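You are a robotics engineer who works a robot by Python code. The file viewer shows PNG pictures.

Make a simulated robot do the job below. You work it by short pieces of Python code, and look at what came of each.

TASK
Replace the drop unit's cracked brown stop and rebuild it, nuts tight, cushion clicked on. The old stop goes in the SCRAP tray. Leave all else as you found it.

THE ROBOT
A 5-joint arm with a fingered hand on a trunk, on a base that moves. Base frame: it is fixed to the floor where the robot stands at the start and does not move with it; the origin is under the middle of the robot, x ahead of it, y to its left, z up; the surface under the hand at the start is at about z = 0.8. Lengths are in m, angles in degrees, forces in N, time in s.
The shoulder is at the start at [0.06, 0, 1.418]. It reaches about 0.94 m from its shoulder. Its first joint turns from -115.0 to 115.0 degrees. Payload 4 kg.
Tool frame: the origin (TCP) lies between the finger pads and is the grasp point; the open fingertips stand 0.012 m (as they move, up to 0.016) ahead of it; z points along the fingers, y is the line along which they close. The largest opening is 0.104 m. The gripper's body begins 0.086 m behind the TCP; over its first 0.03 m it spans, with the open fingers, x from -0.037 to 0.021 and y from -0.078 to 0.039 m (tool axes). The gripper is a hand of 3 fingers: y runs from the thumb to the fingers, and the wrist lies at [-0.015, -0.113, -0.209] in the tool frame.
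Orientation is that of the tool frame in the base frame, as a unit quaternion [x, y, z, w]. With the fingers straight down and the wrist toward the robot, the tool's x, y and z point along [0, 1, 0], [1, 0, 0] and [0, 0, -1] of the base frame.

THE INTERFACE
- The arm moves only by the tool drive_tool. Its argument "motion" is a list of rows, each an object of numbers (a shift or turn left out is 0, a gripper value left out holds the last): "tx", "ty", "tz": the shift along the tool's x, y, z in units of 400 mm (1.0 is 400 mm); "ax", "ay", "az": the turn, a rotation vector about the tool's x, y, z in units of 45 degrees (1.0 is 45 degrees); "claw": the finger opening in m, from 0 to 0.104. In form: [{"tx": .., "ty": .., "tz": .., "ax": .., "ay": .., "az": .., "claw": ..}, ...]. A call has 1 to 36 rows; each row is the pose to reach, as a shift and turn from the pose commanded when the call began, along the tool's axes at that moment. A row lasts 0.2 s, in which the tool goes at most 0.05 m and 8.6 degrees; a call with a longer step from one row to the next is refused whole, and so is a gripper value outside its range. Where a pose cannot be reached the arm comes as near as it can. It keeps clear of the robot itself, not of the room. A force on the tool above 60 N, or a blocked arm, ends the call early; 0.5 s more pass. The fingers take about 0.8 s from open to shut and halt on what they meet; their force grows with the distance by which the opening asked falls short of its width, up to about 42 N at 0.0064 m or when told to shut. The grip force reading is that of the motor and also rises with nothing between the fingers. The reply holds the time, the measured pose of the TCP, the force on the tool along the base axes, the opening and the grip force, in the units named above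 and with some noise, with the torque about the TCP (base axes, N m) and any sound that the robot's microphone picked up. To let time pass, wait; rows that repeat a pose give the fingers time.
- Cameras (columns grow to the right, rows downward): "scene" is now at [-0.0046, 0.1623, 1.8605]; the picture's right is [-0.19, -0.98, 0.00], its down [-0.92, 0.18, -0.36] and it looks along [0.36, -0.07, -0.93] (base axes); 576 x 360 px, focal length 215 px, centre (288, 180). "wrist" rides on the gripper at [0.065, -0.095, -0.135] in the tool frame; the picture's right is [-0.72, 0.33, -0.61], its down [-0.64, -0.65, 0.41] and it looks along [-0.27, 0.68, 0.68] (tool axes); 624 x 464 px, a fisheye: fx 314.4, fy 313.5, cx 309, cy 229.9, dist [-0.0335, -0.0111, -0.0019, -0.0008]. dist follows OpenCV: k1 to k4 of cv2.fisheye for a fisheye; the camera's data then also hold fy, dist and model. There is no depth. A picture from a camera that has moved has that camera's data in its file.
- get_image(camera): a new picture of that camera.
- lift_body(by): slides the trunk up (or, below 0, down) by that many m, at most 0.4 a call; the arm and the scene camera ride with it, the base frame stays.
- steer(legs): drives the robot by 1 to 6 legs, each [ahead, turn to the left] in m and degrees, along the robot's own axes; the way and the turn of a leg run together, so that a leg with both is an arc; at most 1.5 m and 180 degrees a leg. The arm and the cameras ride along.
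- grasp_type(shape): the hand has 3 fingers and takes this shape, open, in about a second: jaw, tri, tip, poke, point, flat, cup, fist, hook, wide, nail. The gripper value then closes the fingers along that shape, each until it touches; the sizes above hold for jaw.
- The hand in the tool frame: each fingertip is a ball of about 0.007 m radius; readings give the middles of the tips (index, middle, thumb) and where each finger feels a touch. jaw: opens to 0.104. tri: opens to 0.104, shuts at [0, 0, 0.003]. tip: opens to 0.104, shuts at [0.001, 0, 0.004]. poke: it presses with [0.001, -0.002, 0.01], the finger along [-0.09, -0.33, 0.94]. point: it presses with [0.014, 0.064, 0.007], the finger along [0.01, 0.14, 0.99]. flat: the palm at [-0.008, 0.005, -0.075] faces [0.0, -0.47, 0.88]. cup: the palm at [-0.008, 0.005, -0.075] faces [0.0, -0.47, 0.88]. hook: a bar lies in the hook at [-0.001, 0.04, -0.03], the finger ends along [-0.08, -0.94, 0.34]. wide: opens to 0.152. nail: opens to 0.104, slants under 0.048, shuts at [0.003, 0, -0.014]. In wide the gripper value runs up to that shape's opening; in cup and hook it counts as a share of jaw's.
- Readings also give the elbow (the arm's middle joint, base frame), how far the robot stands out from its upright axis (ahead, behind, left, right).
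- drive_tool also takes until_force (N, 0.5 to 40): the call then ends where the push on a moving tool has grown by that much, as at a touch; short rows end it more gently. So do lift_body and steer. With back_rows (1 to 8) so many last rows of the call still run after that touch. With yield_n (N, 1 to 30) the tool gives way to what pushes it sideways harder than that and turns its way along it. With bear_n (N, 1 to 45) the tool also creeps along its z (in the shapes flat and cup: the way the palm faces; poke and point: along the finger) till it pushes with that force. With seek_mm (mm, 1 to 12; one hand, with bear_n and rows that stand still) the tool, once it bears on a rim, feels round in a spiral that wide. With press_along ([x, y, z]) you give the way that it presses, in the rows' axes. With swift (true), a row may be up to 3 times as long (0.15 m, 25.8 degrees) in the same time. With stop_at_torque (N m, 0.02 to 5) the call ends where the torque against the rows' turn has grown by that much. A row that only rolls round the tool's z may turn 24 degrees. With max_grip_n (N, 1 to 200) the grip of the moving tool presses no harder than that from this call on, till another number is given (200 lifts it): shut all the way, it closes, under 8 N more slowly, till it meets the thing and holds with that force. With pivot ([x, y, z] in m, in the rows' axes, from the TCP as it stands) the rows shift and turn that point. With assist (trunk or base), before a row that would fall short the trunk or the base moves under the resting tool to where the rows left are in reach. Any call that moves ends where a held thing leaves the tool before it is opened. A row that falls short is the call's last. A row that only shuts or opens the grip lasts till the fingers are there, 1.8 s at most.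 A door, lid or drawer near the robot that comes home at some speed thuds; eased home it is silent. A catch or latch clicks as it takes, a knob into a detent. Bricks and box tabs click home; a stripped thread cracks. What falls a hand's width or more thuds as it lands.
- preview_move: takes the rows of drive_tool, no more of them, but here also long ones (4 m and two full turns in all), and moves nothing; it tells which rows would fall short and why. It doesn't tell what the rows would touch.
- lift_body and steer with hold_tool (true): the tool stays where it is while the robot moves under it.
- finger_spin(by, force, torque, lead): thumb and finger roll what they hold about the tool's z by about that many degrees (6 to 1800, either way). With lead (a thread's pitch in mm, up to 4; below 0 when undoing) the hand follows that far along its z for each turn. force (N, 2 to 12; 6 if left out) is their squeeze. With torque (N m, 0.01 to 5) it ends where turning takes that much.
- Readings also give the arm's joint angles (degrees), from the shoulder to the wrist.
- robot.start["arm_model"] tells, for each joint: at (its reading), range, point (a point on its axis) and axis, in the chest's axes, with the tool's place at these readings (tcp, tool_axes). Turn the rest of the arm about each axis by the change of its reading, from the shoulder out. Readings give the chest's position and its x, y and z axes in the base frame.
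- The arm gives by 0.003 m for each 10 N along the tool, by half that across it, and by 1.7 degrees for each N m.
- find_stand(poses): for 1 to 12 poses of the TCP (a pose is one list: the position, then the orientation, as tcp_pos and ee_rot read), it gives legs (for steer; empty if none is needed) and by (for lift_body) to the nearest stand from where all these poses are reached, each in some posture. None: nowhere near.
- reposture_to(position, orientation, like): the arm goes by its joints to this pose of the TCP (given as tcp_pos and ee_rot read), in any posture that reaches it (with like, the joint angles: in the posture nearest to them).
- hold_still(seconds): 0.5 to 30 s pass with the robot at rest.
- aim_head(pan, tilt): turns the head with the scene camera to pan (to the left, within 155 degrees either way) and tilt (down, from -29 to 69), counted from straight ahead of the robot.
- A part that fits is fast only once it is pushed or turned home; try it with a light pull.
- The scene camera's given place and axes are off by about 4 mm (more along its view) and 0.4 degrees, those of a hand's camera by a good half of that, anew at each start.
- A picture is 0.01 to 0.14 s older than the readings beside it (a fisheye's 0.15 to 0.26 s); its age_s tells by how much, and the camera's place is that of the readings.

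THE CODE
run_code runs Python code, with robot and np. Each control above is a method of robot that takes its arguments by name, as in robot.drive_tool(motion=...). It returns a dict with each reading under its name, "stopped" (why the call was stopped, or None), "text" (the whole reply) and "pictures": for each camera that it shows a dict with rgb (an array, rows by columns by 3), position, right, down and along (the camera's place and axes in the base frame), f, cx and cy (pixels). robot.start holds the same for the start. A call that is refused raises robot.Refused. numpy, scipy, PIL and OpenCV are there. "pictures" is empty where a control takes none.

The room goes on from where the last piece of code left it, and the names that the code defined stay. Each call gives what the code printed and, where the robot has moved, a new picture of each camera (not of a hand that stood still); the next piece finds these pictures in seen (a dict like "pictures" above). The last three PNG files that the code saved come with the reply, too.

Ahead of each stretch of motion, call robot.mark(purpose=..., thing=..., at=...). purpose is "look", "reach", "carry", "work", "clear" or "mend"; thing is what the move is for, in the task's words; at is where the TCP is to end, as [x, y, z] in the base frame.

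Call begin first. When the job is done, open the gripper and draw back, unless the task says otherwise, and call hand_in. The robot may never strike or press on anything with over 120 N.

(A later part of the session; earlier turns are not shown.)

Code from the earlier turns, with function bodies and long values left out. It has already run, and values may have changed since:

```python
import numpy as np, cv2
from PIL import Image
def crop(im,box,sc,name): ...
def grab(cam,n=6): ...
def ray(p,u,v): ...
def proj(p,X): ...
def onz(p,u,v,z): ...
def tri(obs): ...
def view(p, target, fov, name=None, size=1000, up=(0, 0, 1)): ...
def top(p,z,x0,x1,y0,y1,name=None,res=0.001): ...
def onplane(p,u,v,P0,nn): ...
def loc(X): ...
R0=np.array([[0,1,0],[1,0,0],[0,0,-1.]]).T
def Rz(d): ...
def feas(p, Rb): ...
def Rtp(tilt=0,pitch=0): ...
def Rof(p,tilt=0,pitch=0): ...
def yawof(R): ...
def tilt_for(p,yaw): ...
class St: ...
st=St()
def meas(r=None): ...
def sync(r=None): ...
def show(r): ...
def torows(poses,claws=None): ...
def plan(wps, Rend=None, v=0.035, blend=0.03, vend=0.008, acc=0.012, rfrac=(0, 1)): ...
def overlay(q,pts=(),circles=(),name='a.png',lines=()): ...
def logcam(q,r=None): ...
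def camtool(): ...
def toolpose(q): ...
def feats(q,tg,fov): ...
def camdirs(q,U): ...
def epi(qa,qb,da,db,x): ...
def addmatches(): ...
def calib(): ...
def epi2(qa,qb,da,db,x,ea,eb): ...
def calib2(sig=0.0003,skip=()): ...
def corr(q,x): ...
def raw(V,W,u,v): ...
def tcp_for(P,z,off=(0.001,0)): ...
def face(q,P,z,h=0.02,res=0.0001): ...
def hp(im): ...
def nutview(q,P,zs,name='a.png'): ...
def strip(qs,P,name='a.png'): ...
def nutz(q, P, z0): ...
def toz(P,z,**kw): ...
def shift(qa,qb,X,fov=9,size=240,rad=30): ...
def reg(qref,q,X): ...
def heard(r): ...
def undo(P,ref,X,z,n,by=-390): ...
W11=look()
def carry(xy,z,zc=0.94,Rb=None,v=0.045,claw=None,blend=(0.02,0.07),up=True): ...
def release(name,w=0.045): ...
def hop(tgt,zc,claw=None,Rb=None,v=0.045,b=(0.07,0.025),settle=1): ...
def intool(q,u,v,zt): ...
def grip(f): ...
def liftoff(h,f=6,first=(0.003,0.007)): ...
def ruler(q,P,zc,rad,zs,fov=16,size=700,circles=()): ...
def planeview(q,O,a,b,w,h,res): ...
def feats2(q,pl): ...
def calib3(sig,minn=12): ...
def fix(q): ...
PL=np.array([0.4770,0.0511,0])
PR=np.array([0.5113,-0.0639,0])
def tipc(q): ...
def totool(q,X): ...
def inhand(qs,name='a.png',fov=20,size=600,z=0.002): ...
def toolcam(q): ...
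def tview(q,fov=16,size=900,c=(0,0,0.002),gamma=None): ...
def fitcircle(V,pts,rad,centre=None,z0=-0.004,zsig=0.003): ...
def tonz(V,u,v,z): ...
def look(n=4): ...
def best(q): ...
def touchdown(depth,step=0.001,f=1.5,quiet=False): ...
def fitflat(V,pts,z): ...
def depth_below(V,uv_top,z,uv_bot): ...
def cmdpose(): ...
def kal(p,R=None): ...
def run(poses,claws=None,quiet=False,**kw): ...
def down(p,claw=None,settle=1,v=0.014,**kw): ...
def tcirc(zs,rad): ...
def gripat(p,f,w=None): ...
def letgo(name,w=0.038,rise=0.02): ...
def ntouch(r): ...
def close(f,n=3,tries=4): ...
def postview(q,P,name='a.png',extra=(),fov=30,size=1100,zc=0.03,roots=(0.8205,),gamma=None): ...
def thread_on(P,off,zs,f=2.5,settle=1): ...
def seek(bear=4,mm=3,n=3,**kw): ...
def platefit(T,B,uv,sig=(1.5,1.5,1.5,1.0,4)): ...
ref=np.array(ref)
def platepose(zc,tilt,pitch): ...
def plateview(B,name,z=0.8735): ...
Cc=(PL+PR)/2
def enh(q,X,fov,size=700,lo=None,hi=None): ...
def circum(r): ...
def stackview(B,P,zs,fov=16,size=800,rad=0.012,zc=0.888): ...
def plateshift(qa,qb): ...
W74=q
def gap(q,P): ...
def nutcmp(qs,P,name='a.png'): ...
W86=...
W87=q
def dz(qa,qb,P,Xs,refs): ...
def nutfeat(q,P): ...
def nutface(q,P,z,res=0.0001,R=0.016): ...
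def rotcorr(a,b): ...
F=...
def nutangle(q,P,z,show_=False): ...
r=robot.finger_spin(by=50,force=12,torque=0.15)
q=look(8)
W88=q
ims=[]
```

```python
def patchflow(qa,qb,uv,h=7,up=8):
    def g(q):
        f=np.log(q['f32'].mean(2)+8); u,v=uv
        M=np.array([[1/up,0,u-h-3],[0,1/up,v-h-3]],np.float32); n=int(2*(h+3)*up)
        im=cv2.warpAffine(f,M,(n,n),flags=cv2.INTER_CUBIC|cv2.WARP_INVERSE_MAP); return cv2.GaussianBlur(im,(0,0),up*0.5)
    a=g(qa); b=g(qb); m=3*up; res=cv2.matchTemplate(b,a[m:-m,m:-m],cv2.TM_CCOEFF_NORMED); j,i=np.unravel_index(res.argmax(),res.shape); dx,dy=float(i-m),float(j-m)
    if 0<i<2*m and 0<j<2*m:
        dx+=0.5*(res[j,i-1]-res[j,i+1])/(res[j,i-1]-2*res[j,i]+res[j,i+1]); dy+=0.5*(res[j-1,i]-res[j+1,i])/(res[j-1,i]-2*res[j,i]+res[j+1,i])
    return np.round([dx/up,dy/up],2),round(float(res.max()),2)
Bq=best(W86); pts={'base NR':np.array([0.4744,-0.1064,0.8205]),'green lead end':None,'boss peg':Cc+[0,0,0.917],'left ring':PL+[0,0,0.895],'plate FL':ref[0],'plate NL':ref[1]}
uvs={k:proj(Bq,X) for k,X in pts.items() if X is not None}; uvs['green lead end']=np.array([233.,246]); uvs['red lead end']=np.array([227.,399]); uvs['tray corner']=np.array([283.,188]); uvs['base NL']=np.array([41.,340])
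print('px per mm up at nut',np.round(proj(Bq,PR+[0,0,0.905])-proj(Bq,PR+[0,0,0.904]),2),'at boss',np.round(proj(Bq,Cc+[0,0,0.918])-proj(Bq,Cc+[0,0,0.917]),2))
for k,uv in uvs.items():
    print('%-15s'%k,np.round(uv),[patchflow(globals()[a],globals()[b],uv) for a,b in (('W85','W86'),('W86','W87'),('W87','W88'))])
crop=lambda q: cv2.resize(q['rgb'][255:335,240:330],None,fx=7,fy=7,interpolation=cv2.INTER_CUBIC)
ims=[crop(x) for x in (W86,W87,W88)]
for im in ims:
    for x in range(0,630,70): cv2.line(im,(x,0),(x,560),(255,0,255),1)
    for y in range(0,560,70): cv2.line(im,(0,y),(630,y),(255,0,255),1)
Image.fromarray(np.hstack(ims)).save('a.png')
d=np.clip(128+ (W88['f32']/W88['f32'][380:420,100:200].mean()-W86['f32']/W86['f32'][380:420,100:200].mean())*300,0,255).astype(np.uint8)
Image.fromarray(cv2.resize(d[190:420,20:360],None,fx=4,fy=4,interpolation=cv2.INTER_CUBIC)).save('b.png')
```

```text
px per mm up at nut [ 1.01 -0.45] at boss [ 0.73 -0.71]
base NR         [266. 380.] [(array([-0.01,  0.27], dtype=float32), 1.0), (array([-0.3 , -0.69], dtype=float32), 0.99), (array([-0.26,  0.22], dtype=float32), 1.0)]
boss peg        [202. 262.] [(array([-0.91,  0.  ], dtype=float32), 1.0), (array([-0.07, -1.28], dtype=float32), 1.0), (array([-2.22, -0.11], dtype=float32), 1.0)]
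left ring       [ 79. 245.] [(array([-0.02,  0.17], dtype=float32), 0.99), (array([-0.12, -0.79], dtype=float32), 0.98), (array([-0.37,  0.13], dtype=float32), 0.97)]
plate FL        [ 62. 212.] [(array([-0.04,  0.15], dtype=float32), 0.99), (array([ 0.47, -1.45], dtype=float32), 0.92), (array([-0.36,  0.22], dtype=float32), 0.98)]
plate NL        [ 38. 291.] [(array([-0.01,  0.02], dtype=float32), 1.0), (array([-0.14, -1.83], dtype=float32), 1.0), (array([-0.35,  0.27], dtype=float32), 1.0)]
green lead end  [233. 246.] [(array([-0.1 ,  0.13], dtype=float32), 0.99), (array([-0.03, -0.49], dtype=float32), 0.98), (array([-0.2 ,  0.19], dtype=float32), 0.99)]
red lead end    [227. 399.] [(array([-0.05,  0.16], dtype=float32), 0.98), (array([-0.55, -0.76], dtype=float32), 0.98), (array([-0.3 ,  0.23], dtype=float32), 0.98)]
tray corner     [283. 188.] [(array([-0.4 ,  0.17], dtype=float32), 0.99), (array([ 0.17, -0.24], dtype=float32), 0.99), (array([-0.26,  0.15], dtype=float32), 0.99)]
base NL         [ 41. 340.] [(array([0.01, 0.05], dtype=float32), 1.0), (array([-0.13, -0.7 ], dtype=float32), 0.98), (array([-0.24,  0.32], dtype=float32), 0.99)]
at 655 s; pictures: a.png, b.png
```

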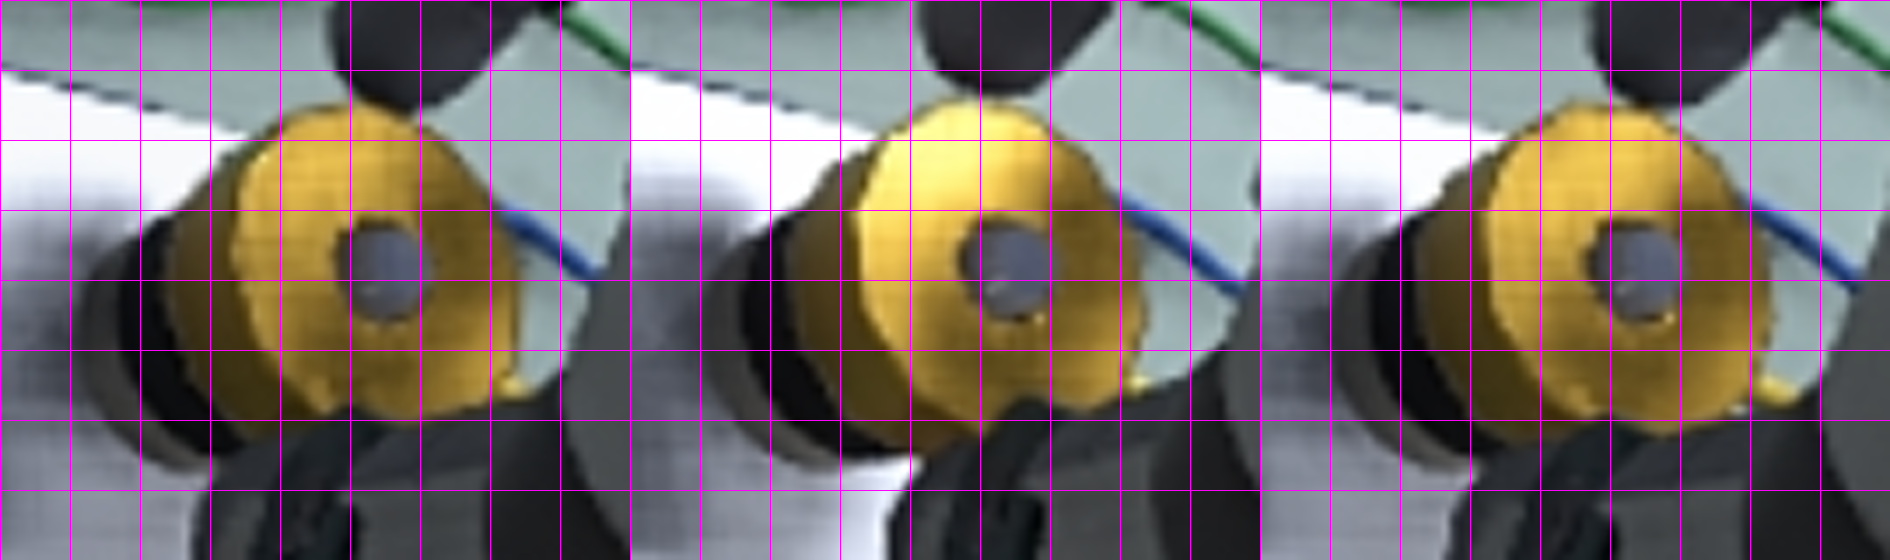

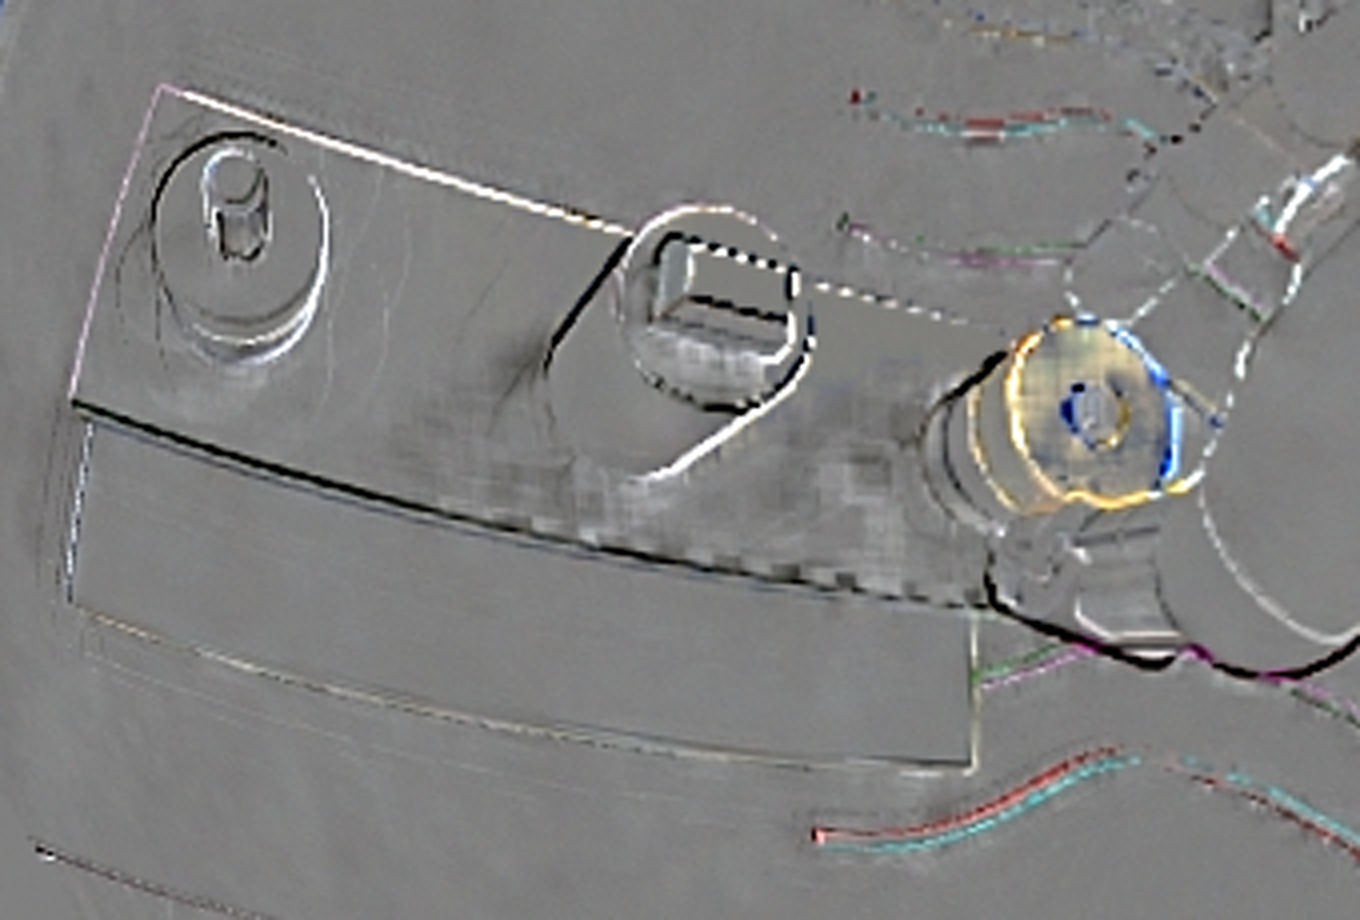

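```python
for k in ('W6','W7','W8','W9','W10'):
    print(k); show(globals()[k]['r'])
print([ (k,nutangle(globals()[k],PL,0.904)) for k in ('W6','W7','W8')])
print(W88['r']['text'])
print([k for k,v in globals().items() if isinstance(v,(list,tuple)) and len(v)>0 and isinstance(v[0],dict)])
```

```text
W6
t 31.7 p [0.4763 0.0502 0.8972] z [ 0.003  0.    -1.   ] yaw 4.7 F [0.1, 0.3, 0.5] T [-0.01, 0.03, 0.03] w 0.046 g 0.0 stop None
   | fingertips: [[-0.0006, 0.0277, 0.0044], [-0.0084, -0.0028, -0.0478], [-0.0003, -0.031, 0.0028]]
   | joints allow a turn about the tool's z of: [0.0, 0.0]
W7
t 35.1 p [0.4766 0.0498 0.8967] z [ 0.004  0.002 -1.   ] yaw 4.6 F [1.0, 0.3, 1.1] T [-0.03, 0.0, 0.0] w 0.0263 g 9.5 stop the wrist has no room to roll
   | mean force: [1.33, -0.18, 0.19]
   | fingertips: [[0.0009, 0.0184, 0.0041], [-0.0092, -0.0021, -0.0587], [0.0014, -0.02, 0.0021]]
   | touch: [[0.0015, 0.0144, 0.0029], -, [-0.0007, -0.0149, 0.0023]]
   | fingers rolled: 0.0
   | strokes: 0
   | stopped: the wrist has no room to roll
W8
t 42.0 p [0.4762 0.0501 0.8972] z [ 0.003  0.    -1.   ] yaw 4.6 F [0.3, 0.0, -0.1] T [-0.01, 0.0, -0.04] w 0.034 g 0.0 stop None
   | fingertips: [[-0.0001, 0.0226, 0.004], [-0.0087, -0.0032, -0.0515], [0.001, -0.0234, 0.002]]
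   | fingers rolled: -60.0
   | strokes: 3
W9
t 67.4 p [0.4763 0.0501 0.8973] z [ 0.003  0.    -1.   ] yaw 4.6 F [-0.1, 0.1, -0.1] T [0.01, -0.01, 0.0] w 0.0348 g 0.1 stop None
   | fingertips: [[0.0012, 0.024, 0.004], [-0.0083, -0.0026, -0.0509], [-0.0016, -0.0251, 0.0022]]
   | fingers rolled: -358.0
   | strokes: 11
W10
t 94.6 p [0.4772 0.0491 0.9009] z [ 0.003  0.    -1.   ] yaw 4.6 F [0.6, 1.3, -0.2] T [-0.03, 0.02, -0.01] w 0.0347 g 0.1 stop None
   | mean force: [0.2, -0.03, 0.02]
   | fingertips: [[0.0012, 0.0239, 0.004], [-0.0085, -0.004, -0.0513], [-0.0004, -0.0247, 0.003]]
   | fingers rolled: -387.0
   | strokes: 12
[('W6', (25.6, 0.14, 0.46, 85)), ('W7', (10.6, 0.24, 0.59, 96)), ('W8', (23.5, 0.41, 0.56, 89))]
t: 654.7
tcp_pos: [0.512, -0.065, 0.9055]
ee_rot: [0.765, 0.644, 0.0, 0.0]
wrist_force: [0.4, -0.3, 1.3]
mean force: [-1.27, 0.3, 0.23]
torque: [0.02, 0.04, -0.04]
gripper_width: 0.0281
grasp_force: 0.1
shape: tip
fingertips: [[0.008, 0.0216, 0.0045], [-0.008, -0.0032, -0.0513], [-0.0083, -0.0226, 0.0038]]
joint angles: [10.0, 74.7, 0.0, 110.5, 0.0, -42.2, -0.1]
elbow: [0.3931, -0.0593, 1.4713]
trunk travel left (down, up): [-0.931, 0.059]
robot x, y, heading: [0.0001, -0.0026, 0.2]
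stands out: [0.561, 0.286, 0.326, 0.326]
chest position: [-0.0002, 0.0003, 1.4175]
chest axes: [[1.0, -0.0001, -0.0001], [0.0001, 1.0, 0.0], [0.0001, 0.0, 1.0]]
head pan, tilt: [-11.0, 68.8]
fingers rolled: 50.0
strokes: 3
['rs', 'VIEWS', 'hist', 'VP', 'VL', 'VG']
at 655 s; pictures: none, as the robot has not moved
```

```python
def protr(q,P,z=0.9042):
    B=best(q); B=dict(B,rgb=q['f32']); R=0.018; res=0.00005
    im=top(B,z,P[0]-R,P[0]+R,P[1]-R,P[1]+R,None,res); n=min(im.shape[:2]); im=im[:n,:n]
    y=(im[...,0]-im[...,2])/(im[...,0]+im[...,2]+10); yy,xx=np.mgrid[:n,:n]; X=(P[0]+R-yy*res); Y=(P[1]+R-xx*res); rr=np.hypot(X-P[0],Y-P[1])
    hi=np.median(y[(rr>0.008)&(rr<0.010)]); lo=np.median(y[rr<0.002]); m=(y<(hi+lo)/2)&(rr<0.009)
    d=P+[0,0,z]-B['position']; tn=np.linalg.norm(d[:2])/-d[2]; e=d[:2]/np.linalg.norm(d[:2])
    al=((X-P[0])*e[0]+(Y-P[1])*e[1])[m]*1000; la=(-(X-P[0])*e[1]+(Y-P[1])*e[0])[m]*1000
    # rim of the top face: far rim and the two sides give its centre
    return dict(area=round(m.sum()*(res*1000)**2,1),long=round(4*al.std(),2),wide=round(4*la.std(),2),h=round(float(4*(al.std()-la.std())/tn),2),tan=round(float(tn),2))
for k in ('W13','W85','W86','W87','W88'): print(k,protr(globals()[k],PR))
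for k in ('W6','W7','W8','W9'): print(k,protr(globals()[k],PL))
```

```text
W13 {'area': np.float64(62.5), 'long': np.float64(10.09), 'wide': np.float64(7.93), 'h': 2.59, 'tan': 0.84}
W85 {'area': np.float64(50.7), 'long': np.float64(8.71), 'wide': np.float64(7.45), 'h': 1.56, 'tan': 0.81}
W86 {'area': np.float64(60.2), 'long': np.float64(9.89), 'wide': np.float64(7.79), 'h': 2.6, 'tan': 0.81}
W87 {'area': np.float64(61.3), 'long': np.float64(10.02), 'wide': np.float64(7.83), 'h': 2.7, 'tan': 0.81}
W88 {'area': np.float64(61.0), 'long': np.float64(10.04), 'wide': np.float64(7.77), 'h': 2.8, 'tan': 0.81}
W6 {'area': np.float64(65.7), 'long': np.float64(10.75), 'wide': np.float64(11.81), 'h': -1.22, 'tan': 0.87}
W7 {'area': np.float64(55.9), 'long': np.float64(9.69), 'wide': np.float64(7.41), 'h': 2.64, 'tan': 0.87}
W8 {'area': np.float64(65.7), 'long': np.float64(9.85), 'wide': np.float64(12.88), 'h': -3.51, 'tan': 0.87}
W9 {'area': np.float64(56.7), 'long': np.float64(9.34), 'wide': np.float64(9.91), 'h': -0.66, 'tan': 0.86}
at 655 s; pictures: none, as the robot has not moved
```

```python
B=best(W74); V=view(B,np.array([0.359,0.25,0.814]),20,size=600); 
f=V['rgb'].astype(int); m=((f[...,0]-f[...,2])>70).astype(np.uint8); 
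hole=(1-m); n_,lab,stt,cen=cv2.connectedComponentsWithStats(hole); i=min(range(1,n_),key=lambda i:np.hypot(*(cen[i]-300))+1e3*(stt[i,4]<800)+1e3*(stt[i,4]>20000)); XNL=onz(V,*cen[i],0.814); print(np.round(XNL,4),stt[i])
overlay(V,circles=[(XNL,0.0145),(XNL,0.0042)],name='b.png')
assert np.linalg.norm(XNL[:2]-[0.359,0.25])<0.004
p0=st.p.copy()
robot.mark(purpose='clear',thing='right nut',at=[float(p0[0]),float(p0[1]),0.95])
r=run([(p0+[0,0,0.001],st.R),(p0+[0,0,0.005],st.R)],[0.042,0.044],quiet=True)
tg=tcp_for(XNL,0.868,off=(0,-0.0008))
robot.mark(purpose='reach',thing='left nut',at=[float(tg[0]),float(tg[1]),0.814])
r=hop(tg,0.955,claw=0.06,Rb=R0,v=0.045,b=(0.02,0.06),settle=0)
r=robot.grasp_type(shape='tri'); st.last=r
tg=tcp_for(XNL,0.832,off=(0,-0.0008))
ps=plan([tg],feas(tg,R0),v=0.012,vend=0.005,acc=0.004); ps+=[ps[-1]]*2
r=run(ps,[0.042]*len(ps))
q=look(6); B=best(q); T=tview(q,fov=34,size=900,c=(0,0,0.015)); nn=B['tR'].T@[0,0,1.]
print(totool(B,XNL))
overlay(T,circles=[(totool(B,XNL),0.0145,nn),(totool(B,XNL),0.0042,nn),(totool(B,XNL-[0,0,0.011]),0.0145,nn)],name='a.png'); W89=q
```

```text
[0.3575 0.2493 0.814 ] [ 258  277   86   72 4651]
t 658.7 p [0.3559 0.2486 0.8645] z [-0.002  0.001 -1.   ] yaw 37.6 F [0.9, -0.4, -0.5] T [0.04, -0.02, 0.02] w 0.0625 g 0.1 stop None
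   | fingertips: [[-0.0001, 0.0371, 0.0039], [-0.0087, -0.0043, -0.0464], [-0.0007, -0.0381, 0.0036]]
   | joints allow a turn about the tool's z of: [0.0, 0.0]
   err mm [-2.3 -1.2 -3.5] est [0.3561 0.2487 0.8649]
t 661.7 p [0.3601 0.2513 0.8335] z [-0.002  0.001 -1.   ] yaw 37.6 F [0.8, 0.3, 0.0] T [0.02, 0.02, 0.03] w 0.0427 g 0.1 stop None
   | mean force: [0.01, -0.1, -0.04]
   | fingertips: [[0.0091, 0.0286, 0.0047], [-0.009, 0.0275, 0.0039], [-0.0002, -0.0286, 0.0034]]
   | joints allow a turn about the tool's z of: [0.0, 0.0]
   err mm [1.9 1.5 1.5] est [0.3592 0.2506 0.8328]
tool by cam [0.3607 0.2512 0.8317] z [-0.001 -0.    -1.   ] yaw 37.65  est [0.3598 0.2508 0.8324]
[ 0.00011169 -0.00271028  0.01841504]
at 662 s; pictures: scene, wrist, b.png, a.png
```

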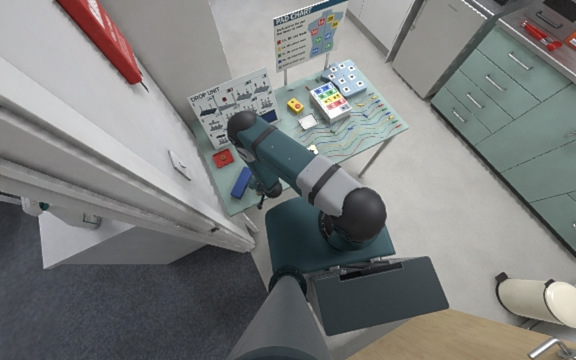

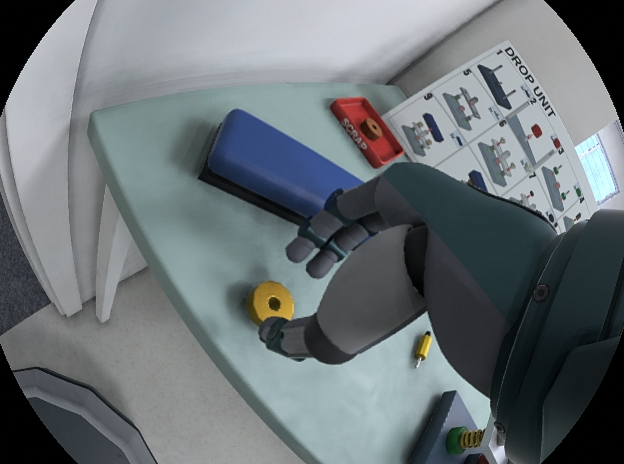

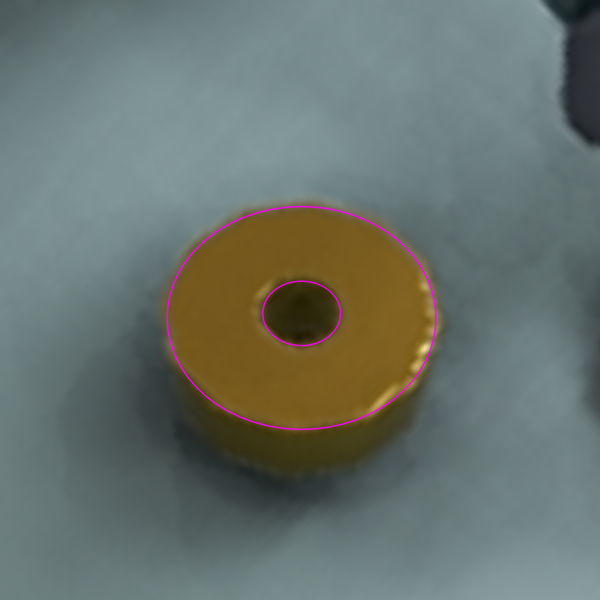

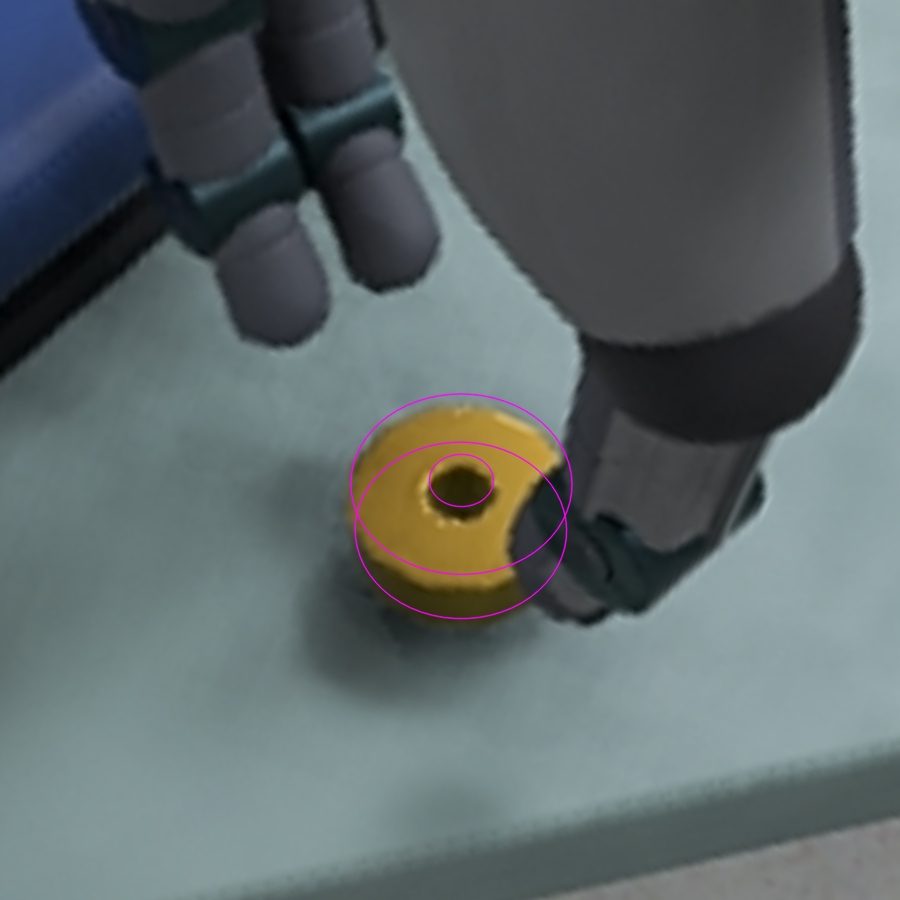

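```python
ct=tonz(T,461,493,0.0191); print(ct); Xw=B['tp']+B['tR']@ct; print(np.round(Xw,4))
tg=tcp_for(Xw,0.8137,off=(0,-0.0008))
mid=tg.copy(); mid[2]=0.826
ps=plan([mid,tg],feas(tg,R0),v=0.008,vend=0.004,acc=0.003,blend=0.004); ps+=[ps[-1]]
r=run(ps,[0.042]*len(ps))
r=close(7)
q=look(4); B=best(q); T=tview(q,fov=22,size=900,c=(0,0,0.004)); nn=B['tR'].T@[0,0,1.]
zt=st.p[2]-0.814
overlay(T,circles=[(np.array([0,-0.001,zt]),0.0145,nn),(np.array([0,-0.001,zt]),0.0042,nn)],name='a.png'); print(circum(st.last),zt)
```

```text
[ 0.00103119 -0.00409216  0.0191    ]
[0.3559 0.2492 0.8133]
t 662.8 p [0.356  0.2493 0.8154] z [-0.002  0.001 -1.   ] yaw 37.6 F [0.2, 0.0, 0.0] T [0.0, -0.01, 0.01] w 0.0426 g 0.1 stop None
   | fingertips: [[0.0091, 0.0286, 0.0047], [-0.009, 0.0275, 0.0039], [-0.0003, -0.0291, 0.0029]]
   | joints allow a turn about the tool's z of: [0.0, 0.0]
   err mm [-0.5 -0.4  1.7] est [0.3563 0.2495 0.8144]
t 664.9 p [0.3559 0.2492 0.8155] z [-0.002  0.001 -1.   ] yaw 37.6 F [0.4, -0.1, 0.1] T [-0.01, 0.01, 0.0] w 0.0234 g 5.3 stop None
   | mean force: [-0.12, -0.31, 0.38]
   | fingertips: [[0.008, 0.0164, 0.0035], [-0.0094, 0.0173, 0.0041], [-0.0001, -0.0209, 0.0036]]
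   | touch: [[0.0048, 0.0131, 0.0039], [-0.0072, 0.0129, 0.0036], [0.0006, -0.0148, 0.0025]]
   | joints allow a turn about the tool's z of: [0.0, 0.0]
tool by cam [0.356  0.2489 0.8175] z [ 0.001  0.002 -1.   ] yaw 37.71  est [0.3562 0.2493 0.8153]
(array([-1.6, -1. ]), np.float64(19.9)) 0.0012734668714209363
at 665 s; pictures: scene, wrist, a.png
```

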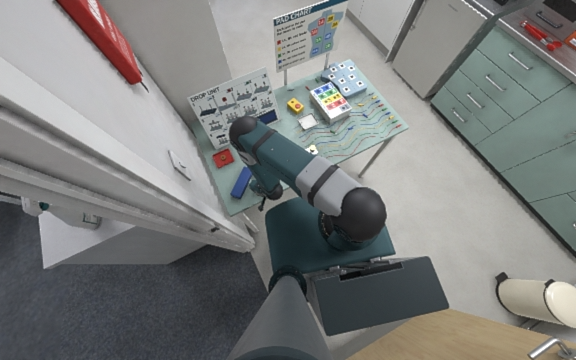

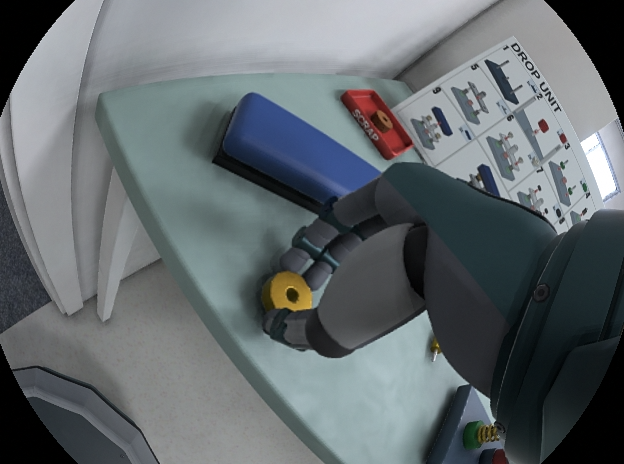

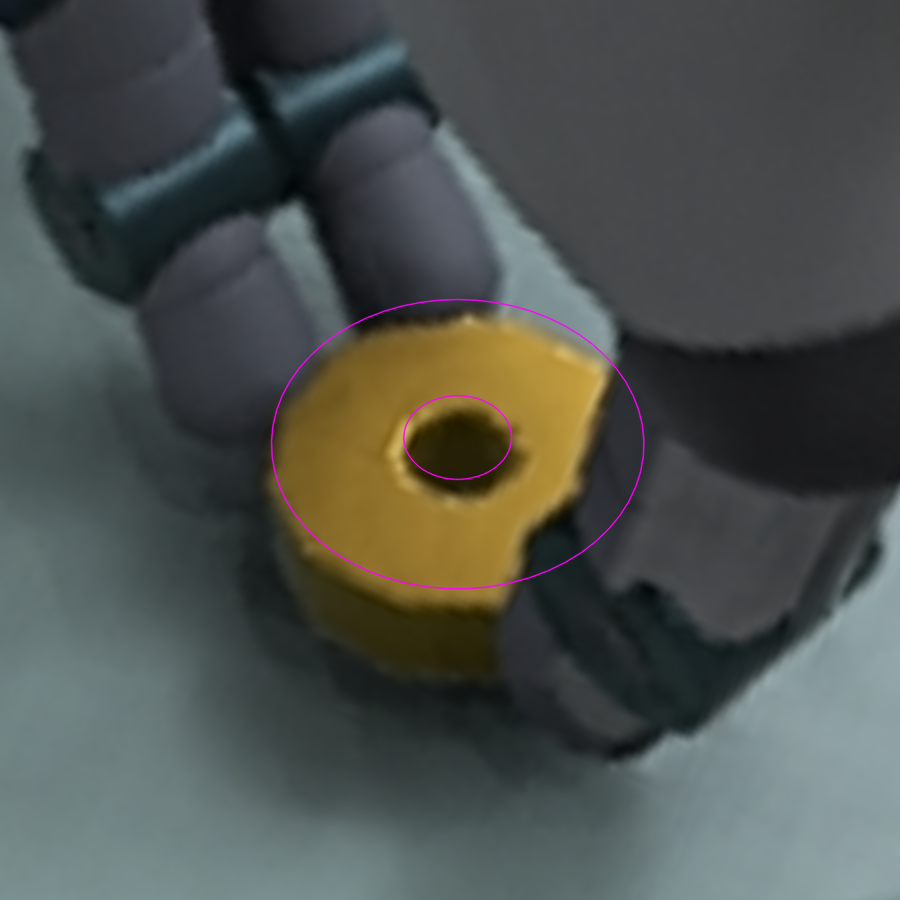

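```python
p0=st.p.copy(); tg=p0-[0,0,0.003]
robot.mark(purpose='mend',thing='left nut',at=[float(v) for v in tg])
r=run([(p0,st.R),(tg,st.R),(tg,st.R)],[0.034]*3,quiet=True)
r=close(7)
q=look(4); B=best(q); T=tview(q,fov=22,size=900,c=(0,0,0.004)); nn=B['tR'].T@[0,0,1.]
zt=0.0
overlay(T,circles=[(np.array([0,-0.001,zt]),0.0145,nn),(np.array([0,-0.001,zt]),0.0042,nn)],name='a.png'); print(circum(st.last),zt)
```

```text
t 667.6 p [0.3554 0.2492 0.8129] z [-0.004  0.002 -1.   ] yaw 37.6 F [-0.2, -0.4, 1.5] T [0.0, -0.03, 0.03] w 0.0226 g 5.7 stop None
   | mean force: [-0.32, -0.12, 0.57]
   | fingertips: [[0.0091, 0.0162, 0.0041], [-0.0089, 0.0187, 0.0047], [-0.0003, -0.0205, 0.0031]]
   | touch: [[0.0049, 0.0114, 0.0044], [-0.0076, 0.0118, 0.0043], [-0.0004, -0.0161, 0.0053]]
   | joints allow a turn about the tool's z of: [0.0, 0.0]
tool by cam [0.356  0.2508 0.8116] z [-0.002  0.003 -1.   ] yaw 37.79  est [0.356  0.2497 0.8123]
(array([-2.4, -0.4]), np.float64(20.2)) 0.0
at 668 s; pictures: scene, wrist, a.png
```

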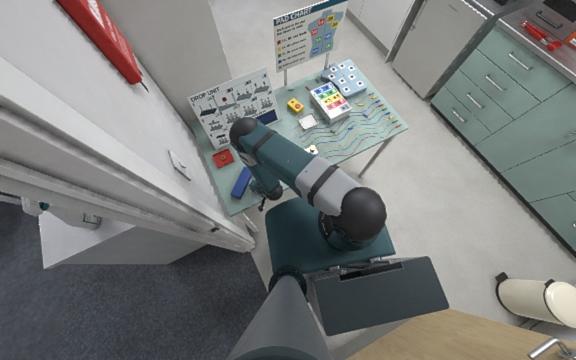

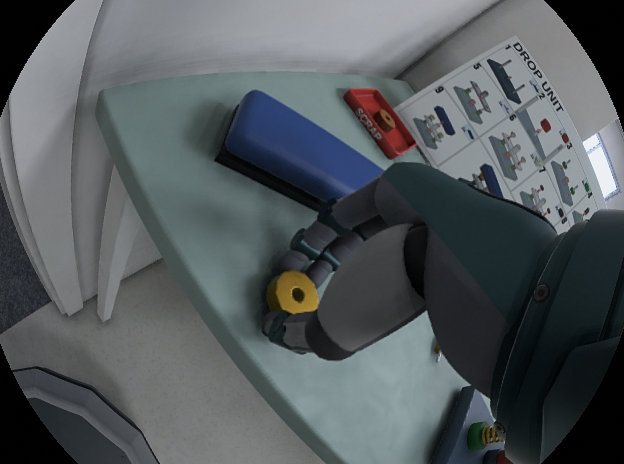

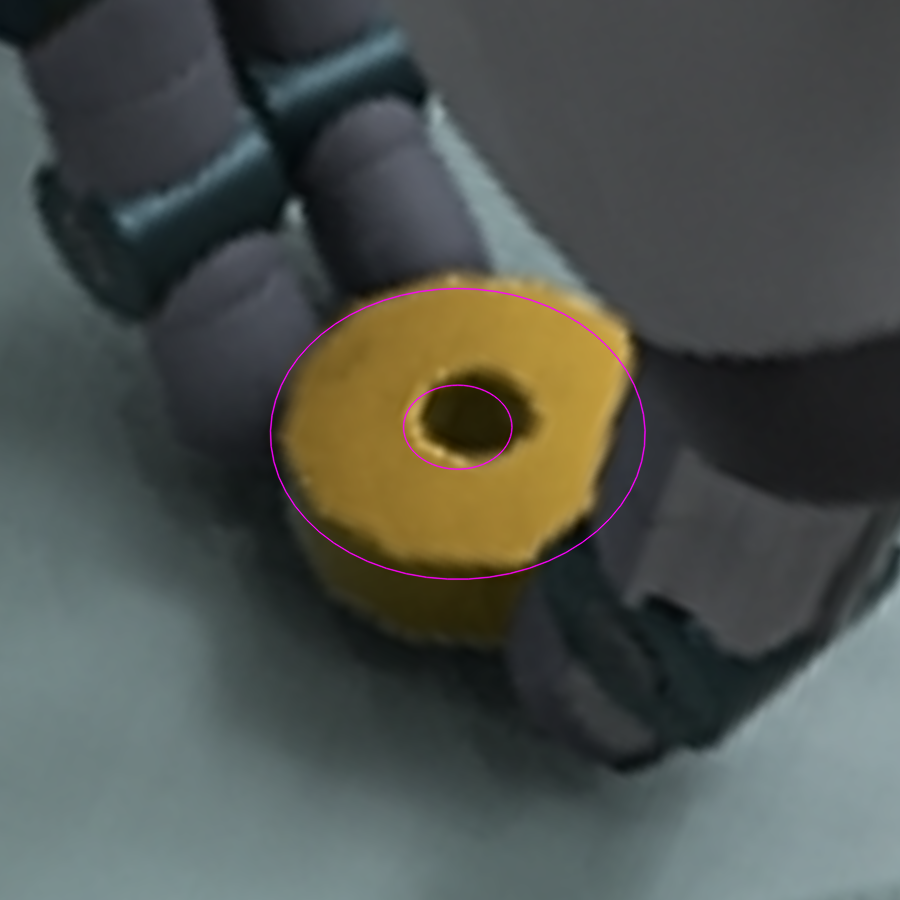

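```python
c=tonz(T,475,412,-0.0013); print(c); off=(c[0],c[1])
tg=tcp_for(PL,0.9235,off=off)
robot.mark(purpose='carry',thing='left nut',at=[float(v) for v in tcp_for(PL,0.908,off=off)])
r=hop(tg,0.952,Rb=R0,v=0.038,b=(0.07,0.02),settle=2)
q=look(6); B=best(q); nn=B['tR'].T@[0,0,1.]; W90=q
T,B=postview(q,PL,'a.png',extra=[(c,0.0145,nn),(c,0.0042,nn),(c-0.011*nn,0.0145,nn),(totool(B,PL+[0,0,0.8905]),0.012,nn),(totool(B,PL+[0,0,0.8735]),0.012,nn)],fov=24,size=1100,zc=0.018,roots=(0.8905,),gamma=(0.7,255))
print('post top in tool',totool(B,PL+[0,0,0.9063]),circum(st.last))
ims=[]
for Q in (W11,W90):
    Q=best(Q); V=view(Q,PR+[0,0,0.892],14,size=700); ims.append(overlay(V,circles=[(PR+[0,0,0.904],0.0145),(PR+[0,0,0.9063],0.003),(PR+[0,0,0.8735],0.012)],name='tmp.bmp'))
Image.fromarray(np.hstack(ims)).save('b.png')
```

```text
[-0.00132336 -0.00148625 -0.0013    ]
t 670.8 p [0.4786 0.0523 0.9241] z [ 0.    -0.006 -1.   ] yaw 5.4 F [-0.1, 0.1, -1.1] T [0.02, 0.02, 0.02] w 0.0222 g 6.5 stop None
   | mean force: [0.06, 0.12, -0.55]
   | fingertips: [[0.0091, 0.0162, 0.0041], [-0.0078, 0.0174, 0.0043], [0.001, -0.0199, 0.0035]]
   | touch: [[0.0062, 0.0126, 0.0035], [-0.0081, 0.0137, 0.0045], [-0.0005, -0.0143, 0.0029]]
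   | joints allow a turn about the tool's z of: [0.0, 0.0]
   err mm [ 0.2 -0.2  0.6] est [0.4786 0.0523 0.924 ]
tool by cam [0.4784 0.0519 0.9235] z [ 0.    -0.005 -1.   ] yaw 5.27  est [0.4785 0.0521 0.9238]
post top in tool [-0.00081366 -0.00155896  0.01745816] (array([-0.6, -0.6]), np.float64(19.4))
at 671 s; pictures: scene, wrist, a.png, b.png
```

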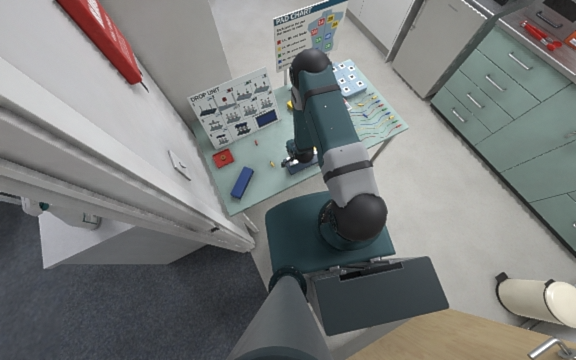

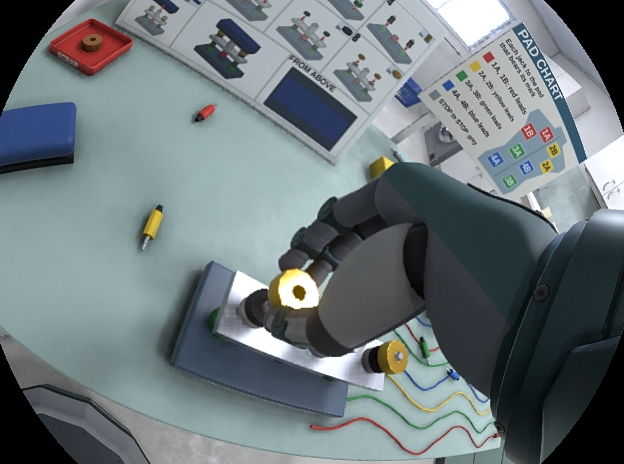

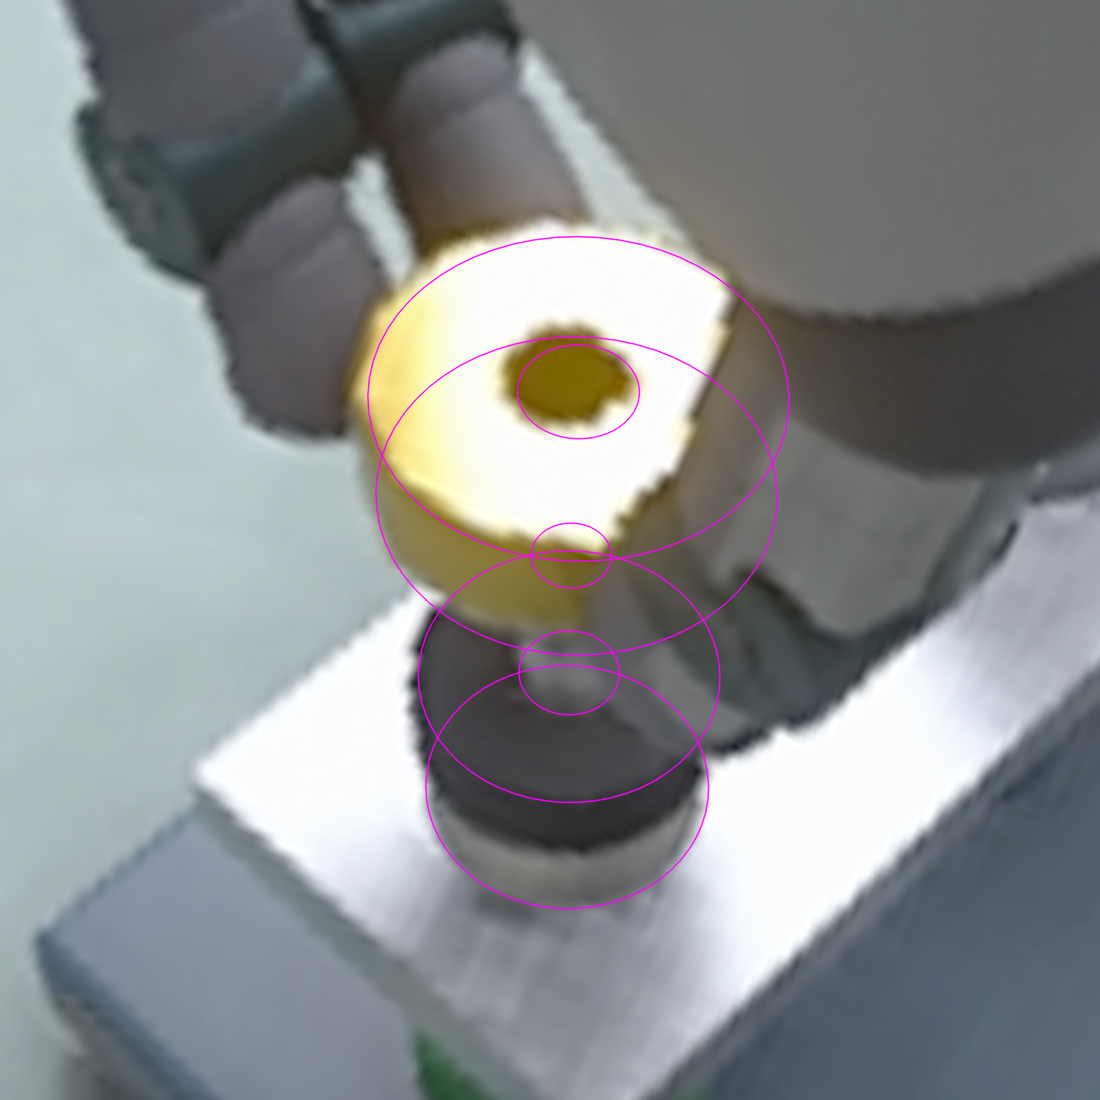

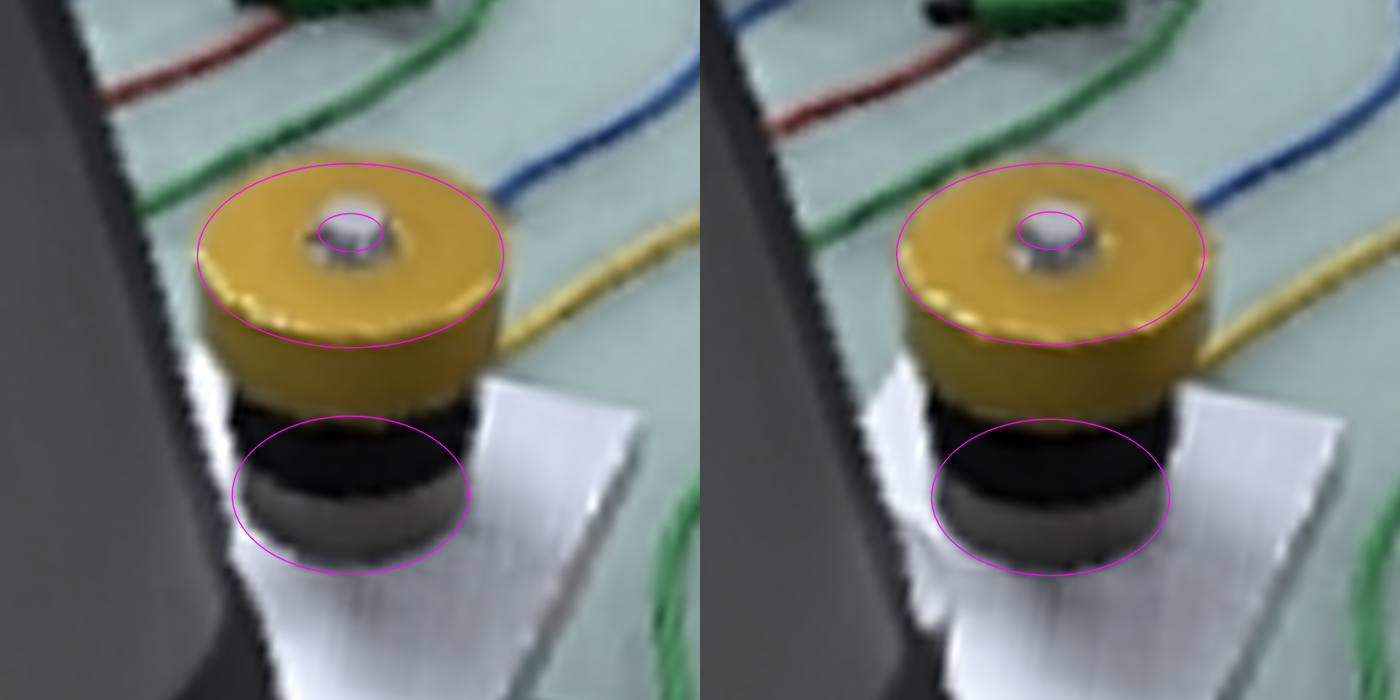

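```python
for z in (-0.0013,-0.002,-0.0027): print(np.round(tonz(T,566,376,z)*1000,1))
c=tonz(T,566,376,-0.002); off=(c[0],c[1]); Pc=PL+np.array([0.0002,0.0001,0])
r=thread_on(Pc,off,[0.9222,0.9208,0.9195,0.9183,0.917,0.9155,0.9135,0.9115,0.9095,0.908,0.9068,0.9055],f=2.5,settle=1)
q=look(6); B=best(q); nn=B['tR'].T@[0,0,1.]; W91=q
T,B=postview(q,PL,'a.png',extra=[(c,0.0145,nn),(c,0.0042,nn),(totool(B,PL+[0,0,0.8905]),0.012,nn),(totool(B,PL+[0,0,0.8735]),0.012,nn)],fov=24,size=1100,zc=0.012,roots=(),gamma=(0.7,255))
print('post top in tool',totool(B,PL+[0,0,0.9063]))
```

```text
[-1.4  0.1 -1.3]
[-1.  -0.4 -2. ]
[-0.7 -0.9 -2.7]
t 672.4 p [0.4782 0.0536 0.9197] z [ 0.    -0.003 -1.   ] yaw 5.4 F [0.3, -0.7, 1.2] T [0.0, -0.03, -0.01] w 0.0222 g 7.2 stop stopped in row 5: the force on the tool changed by as much as was asked; the commanded pose now lies on the row's line, as far along as the tool got
   | fingertips: [[0.0091, 0.0162, 0.0041], [-0.0078, 0.0174, 0.0043], [0.0011, -0.019, 0.003]]
   | touch: [[0.006, 0.0115, 0.0039], [-0.0073, 0.0129, 0.0052], [0.0002, -0.014, 0.0028]]
   | joints allow a turn about the tool's z of: [0.0, 0.0]
   | stopped in row 5: the force on the tool changed by as much as was asked; the commanded pose now lies on the row's line, as far along as the tool got
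   err mm [ 0.7  1.3 14.2] est [0.4775 0.0523 0.9197]
tool by cam [0.4788 0.0529 0.9186] z [-0.    -0.002 -1.   ] yaw 5.44  est [0.4781 0.0525 0.9188]
post top in tool [-0.00130323 -0.00117776  0.01247408]
at 672 s; pictures: scene, wrist, a.png
```

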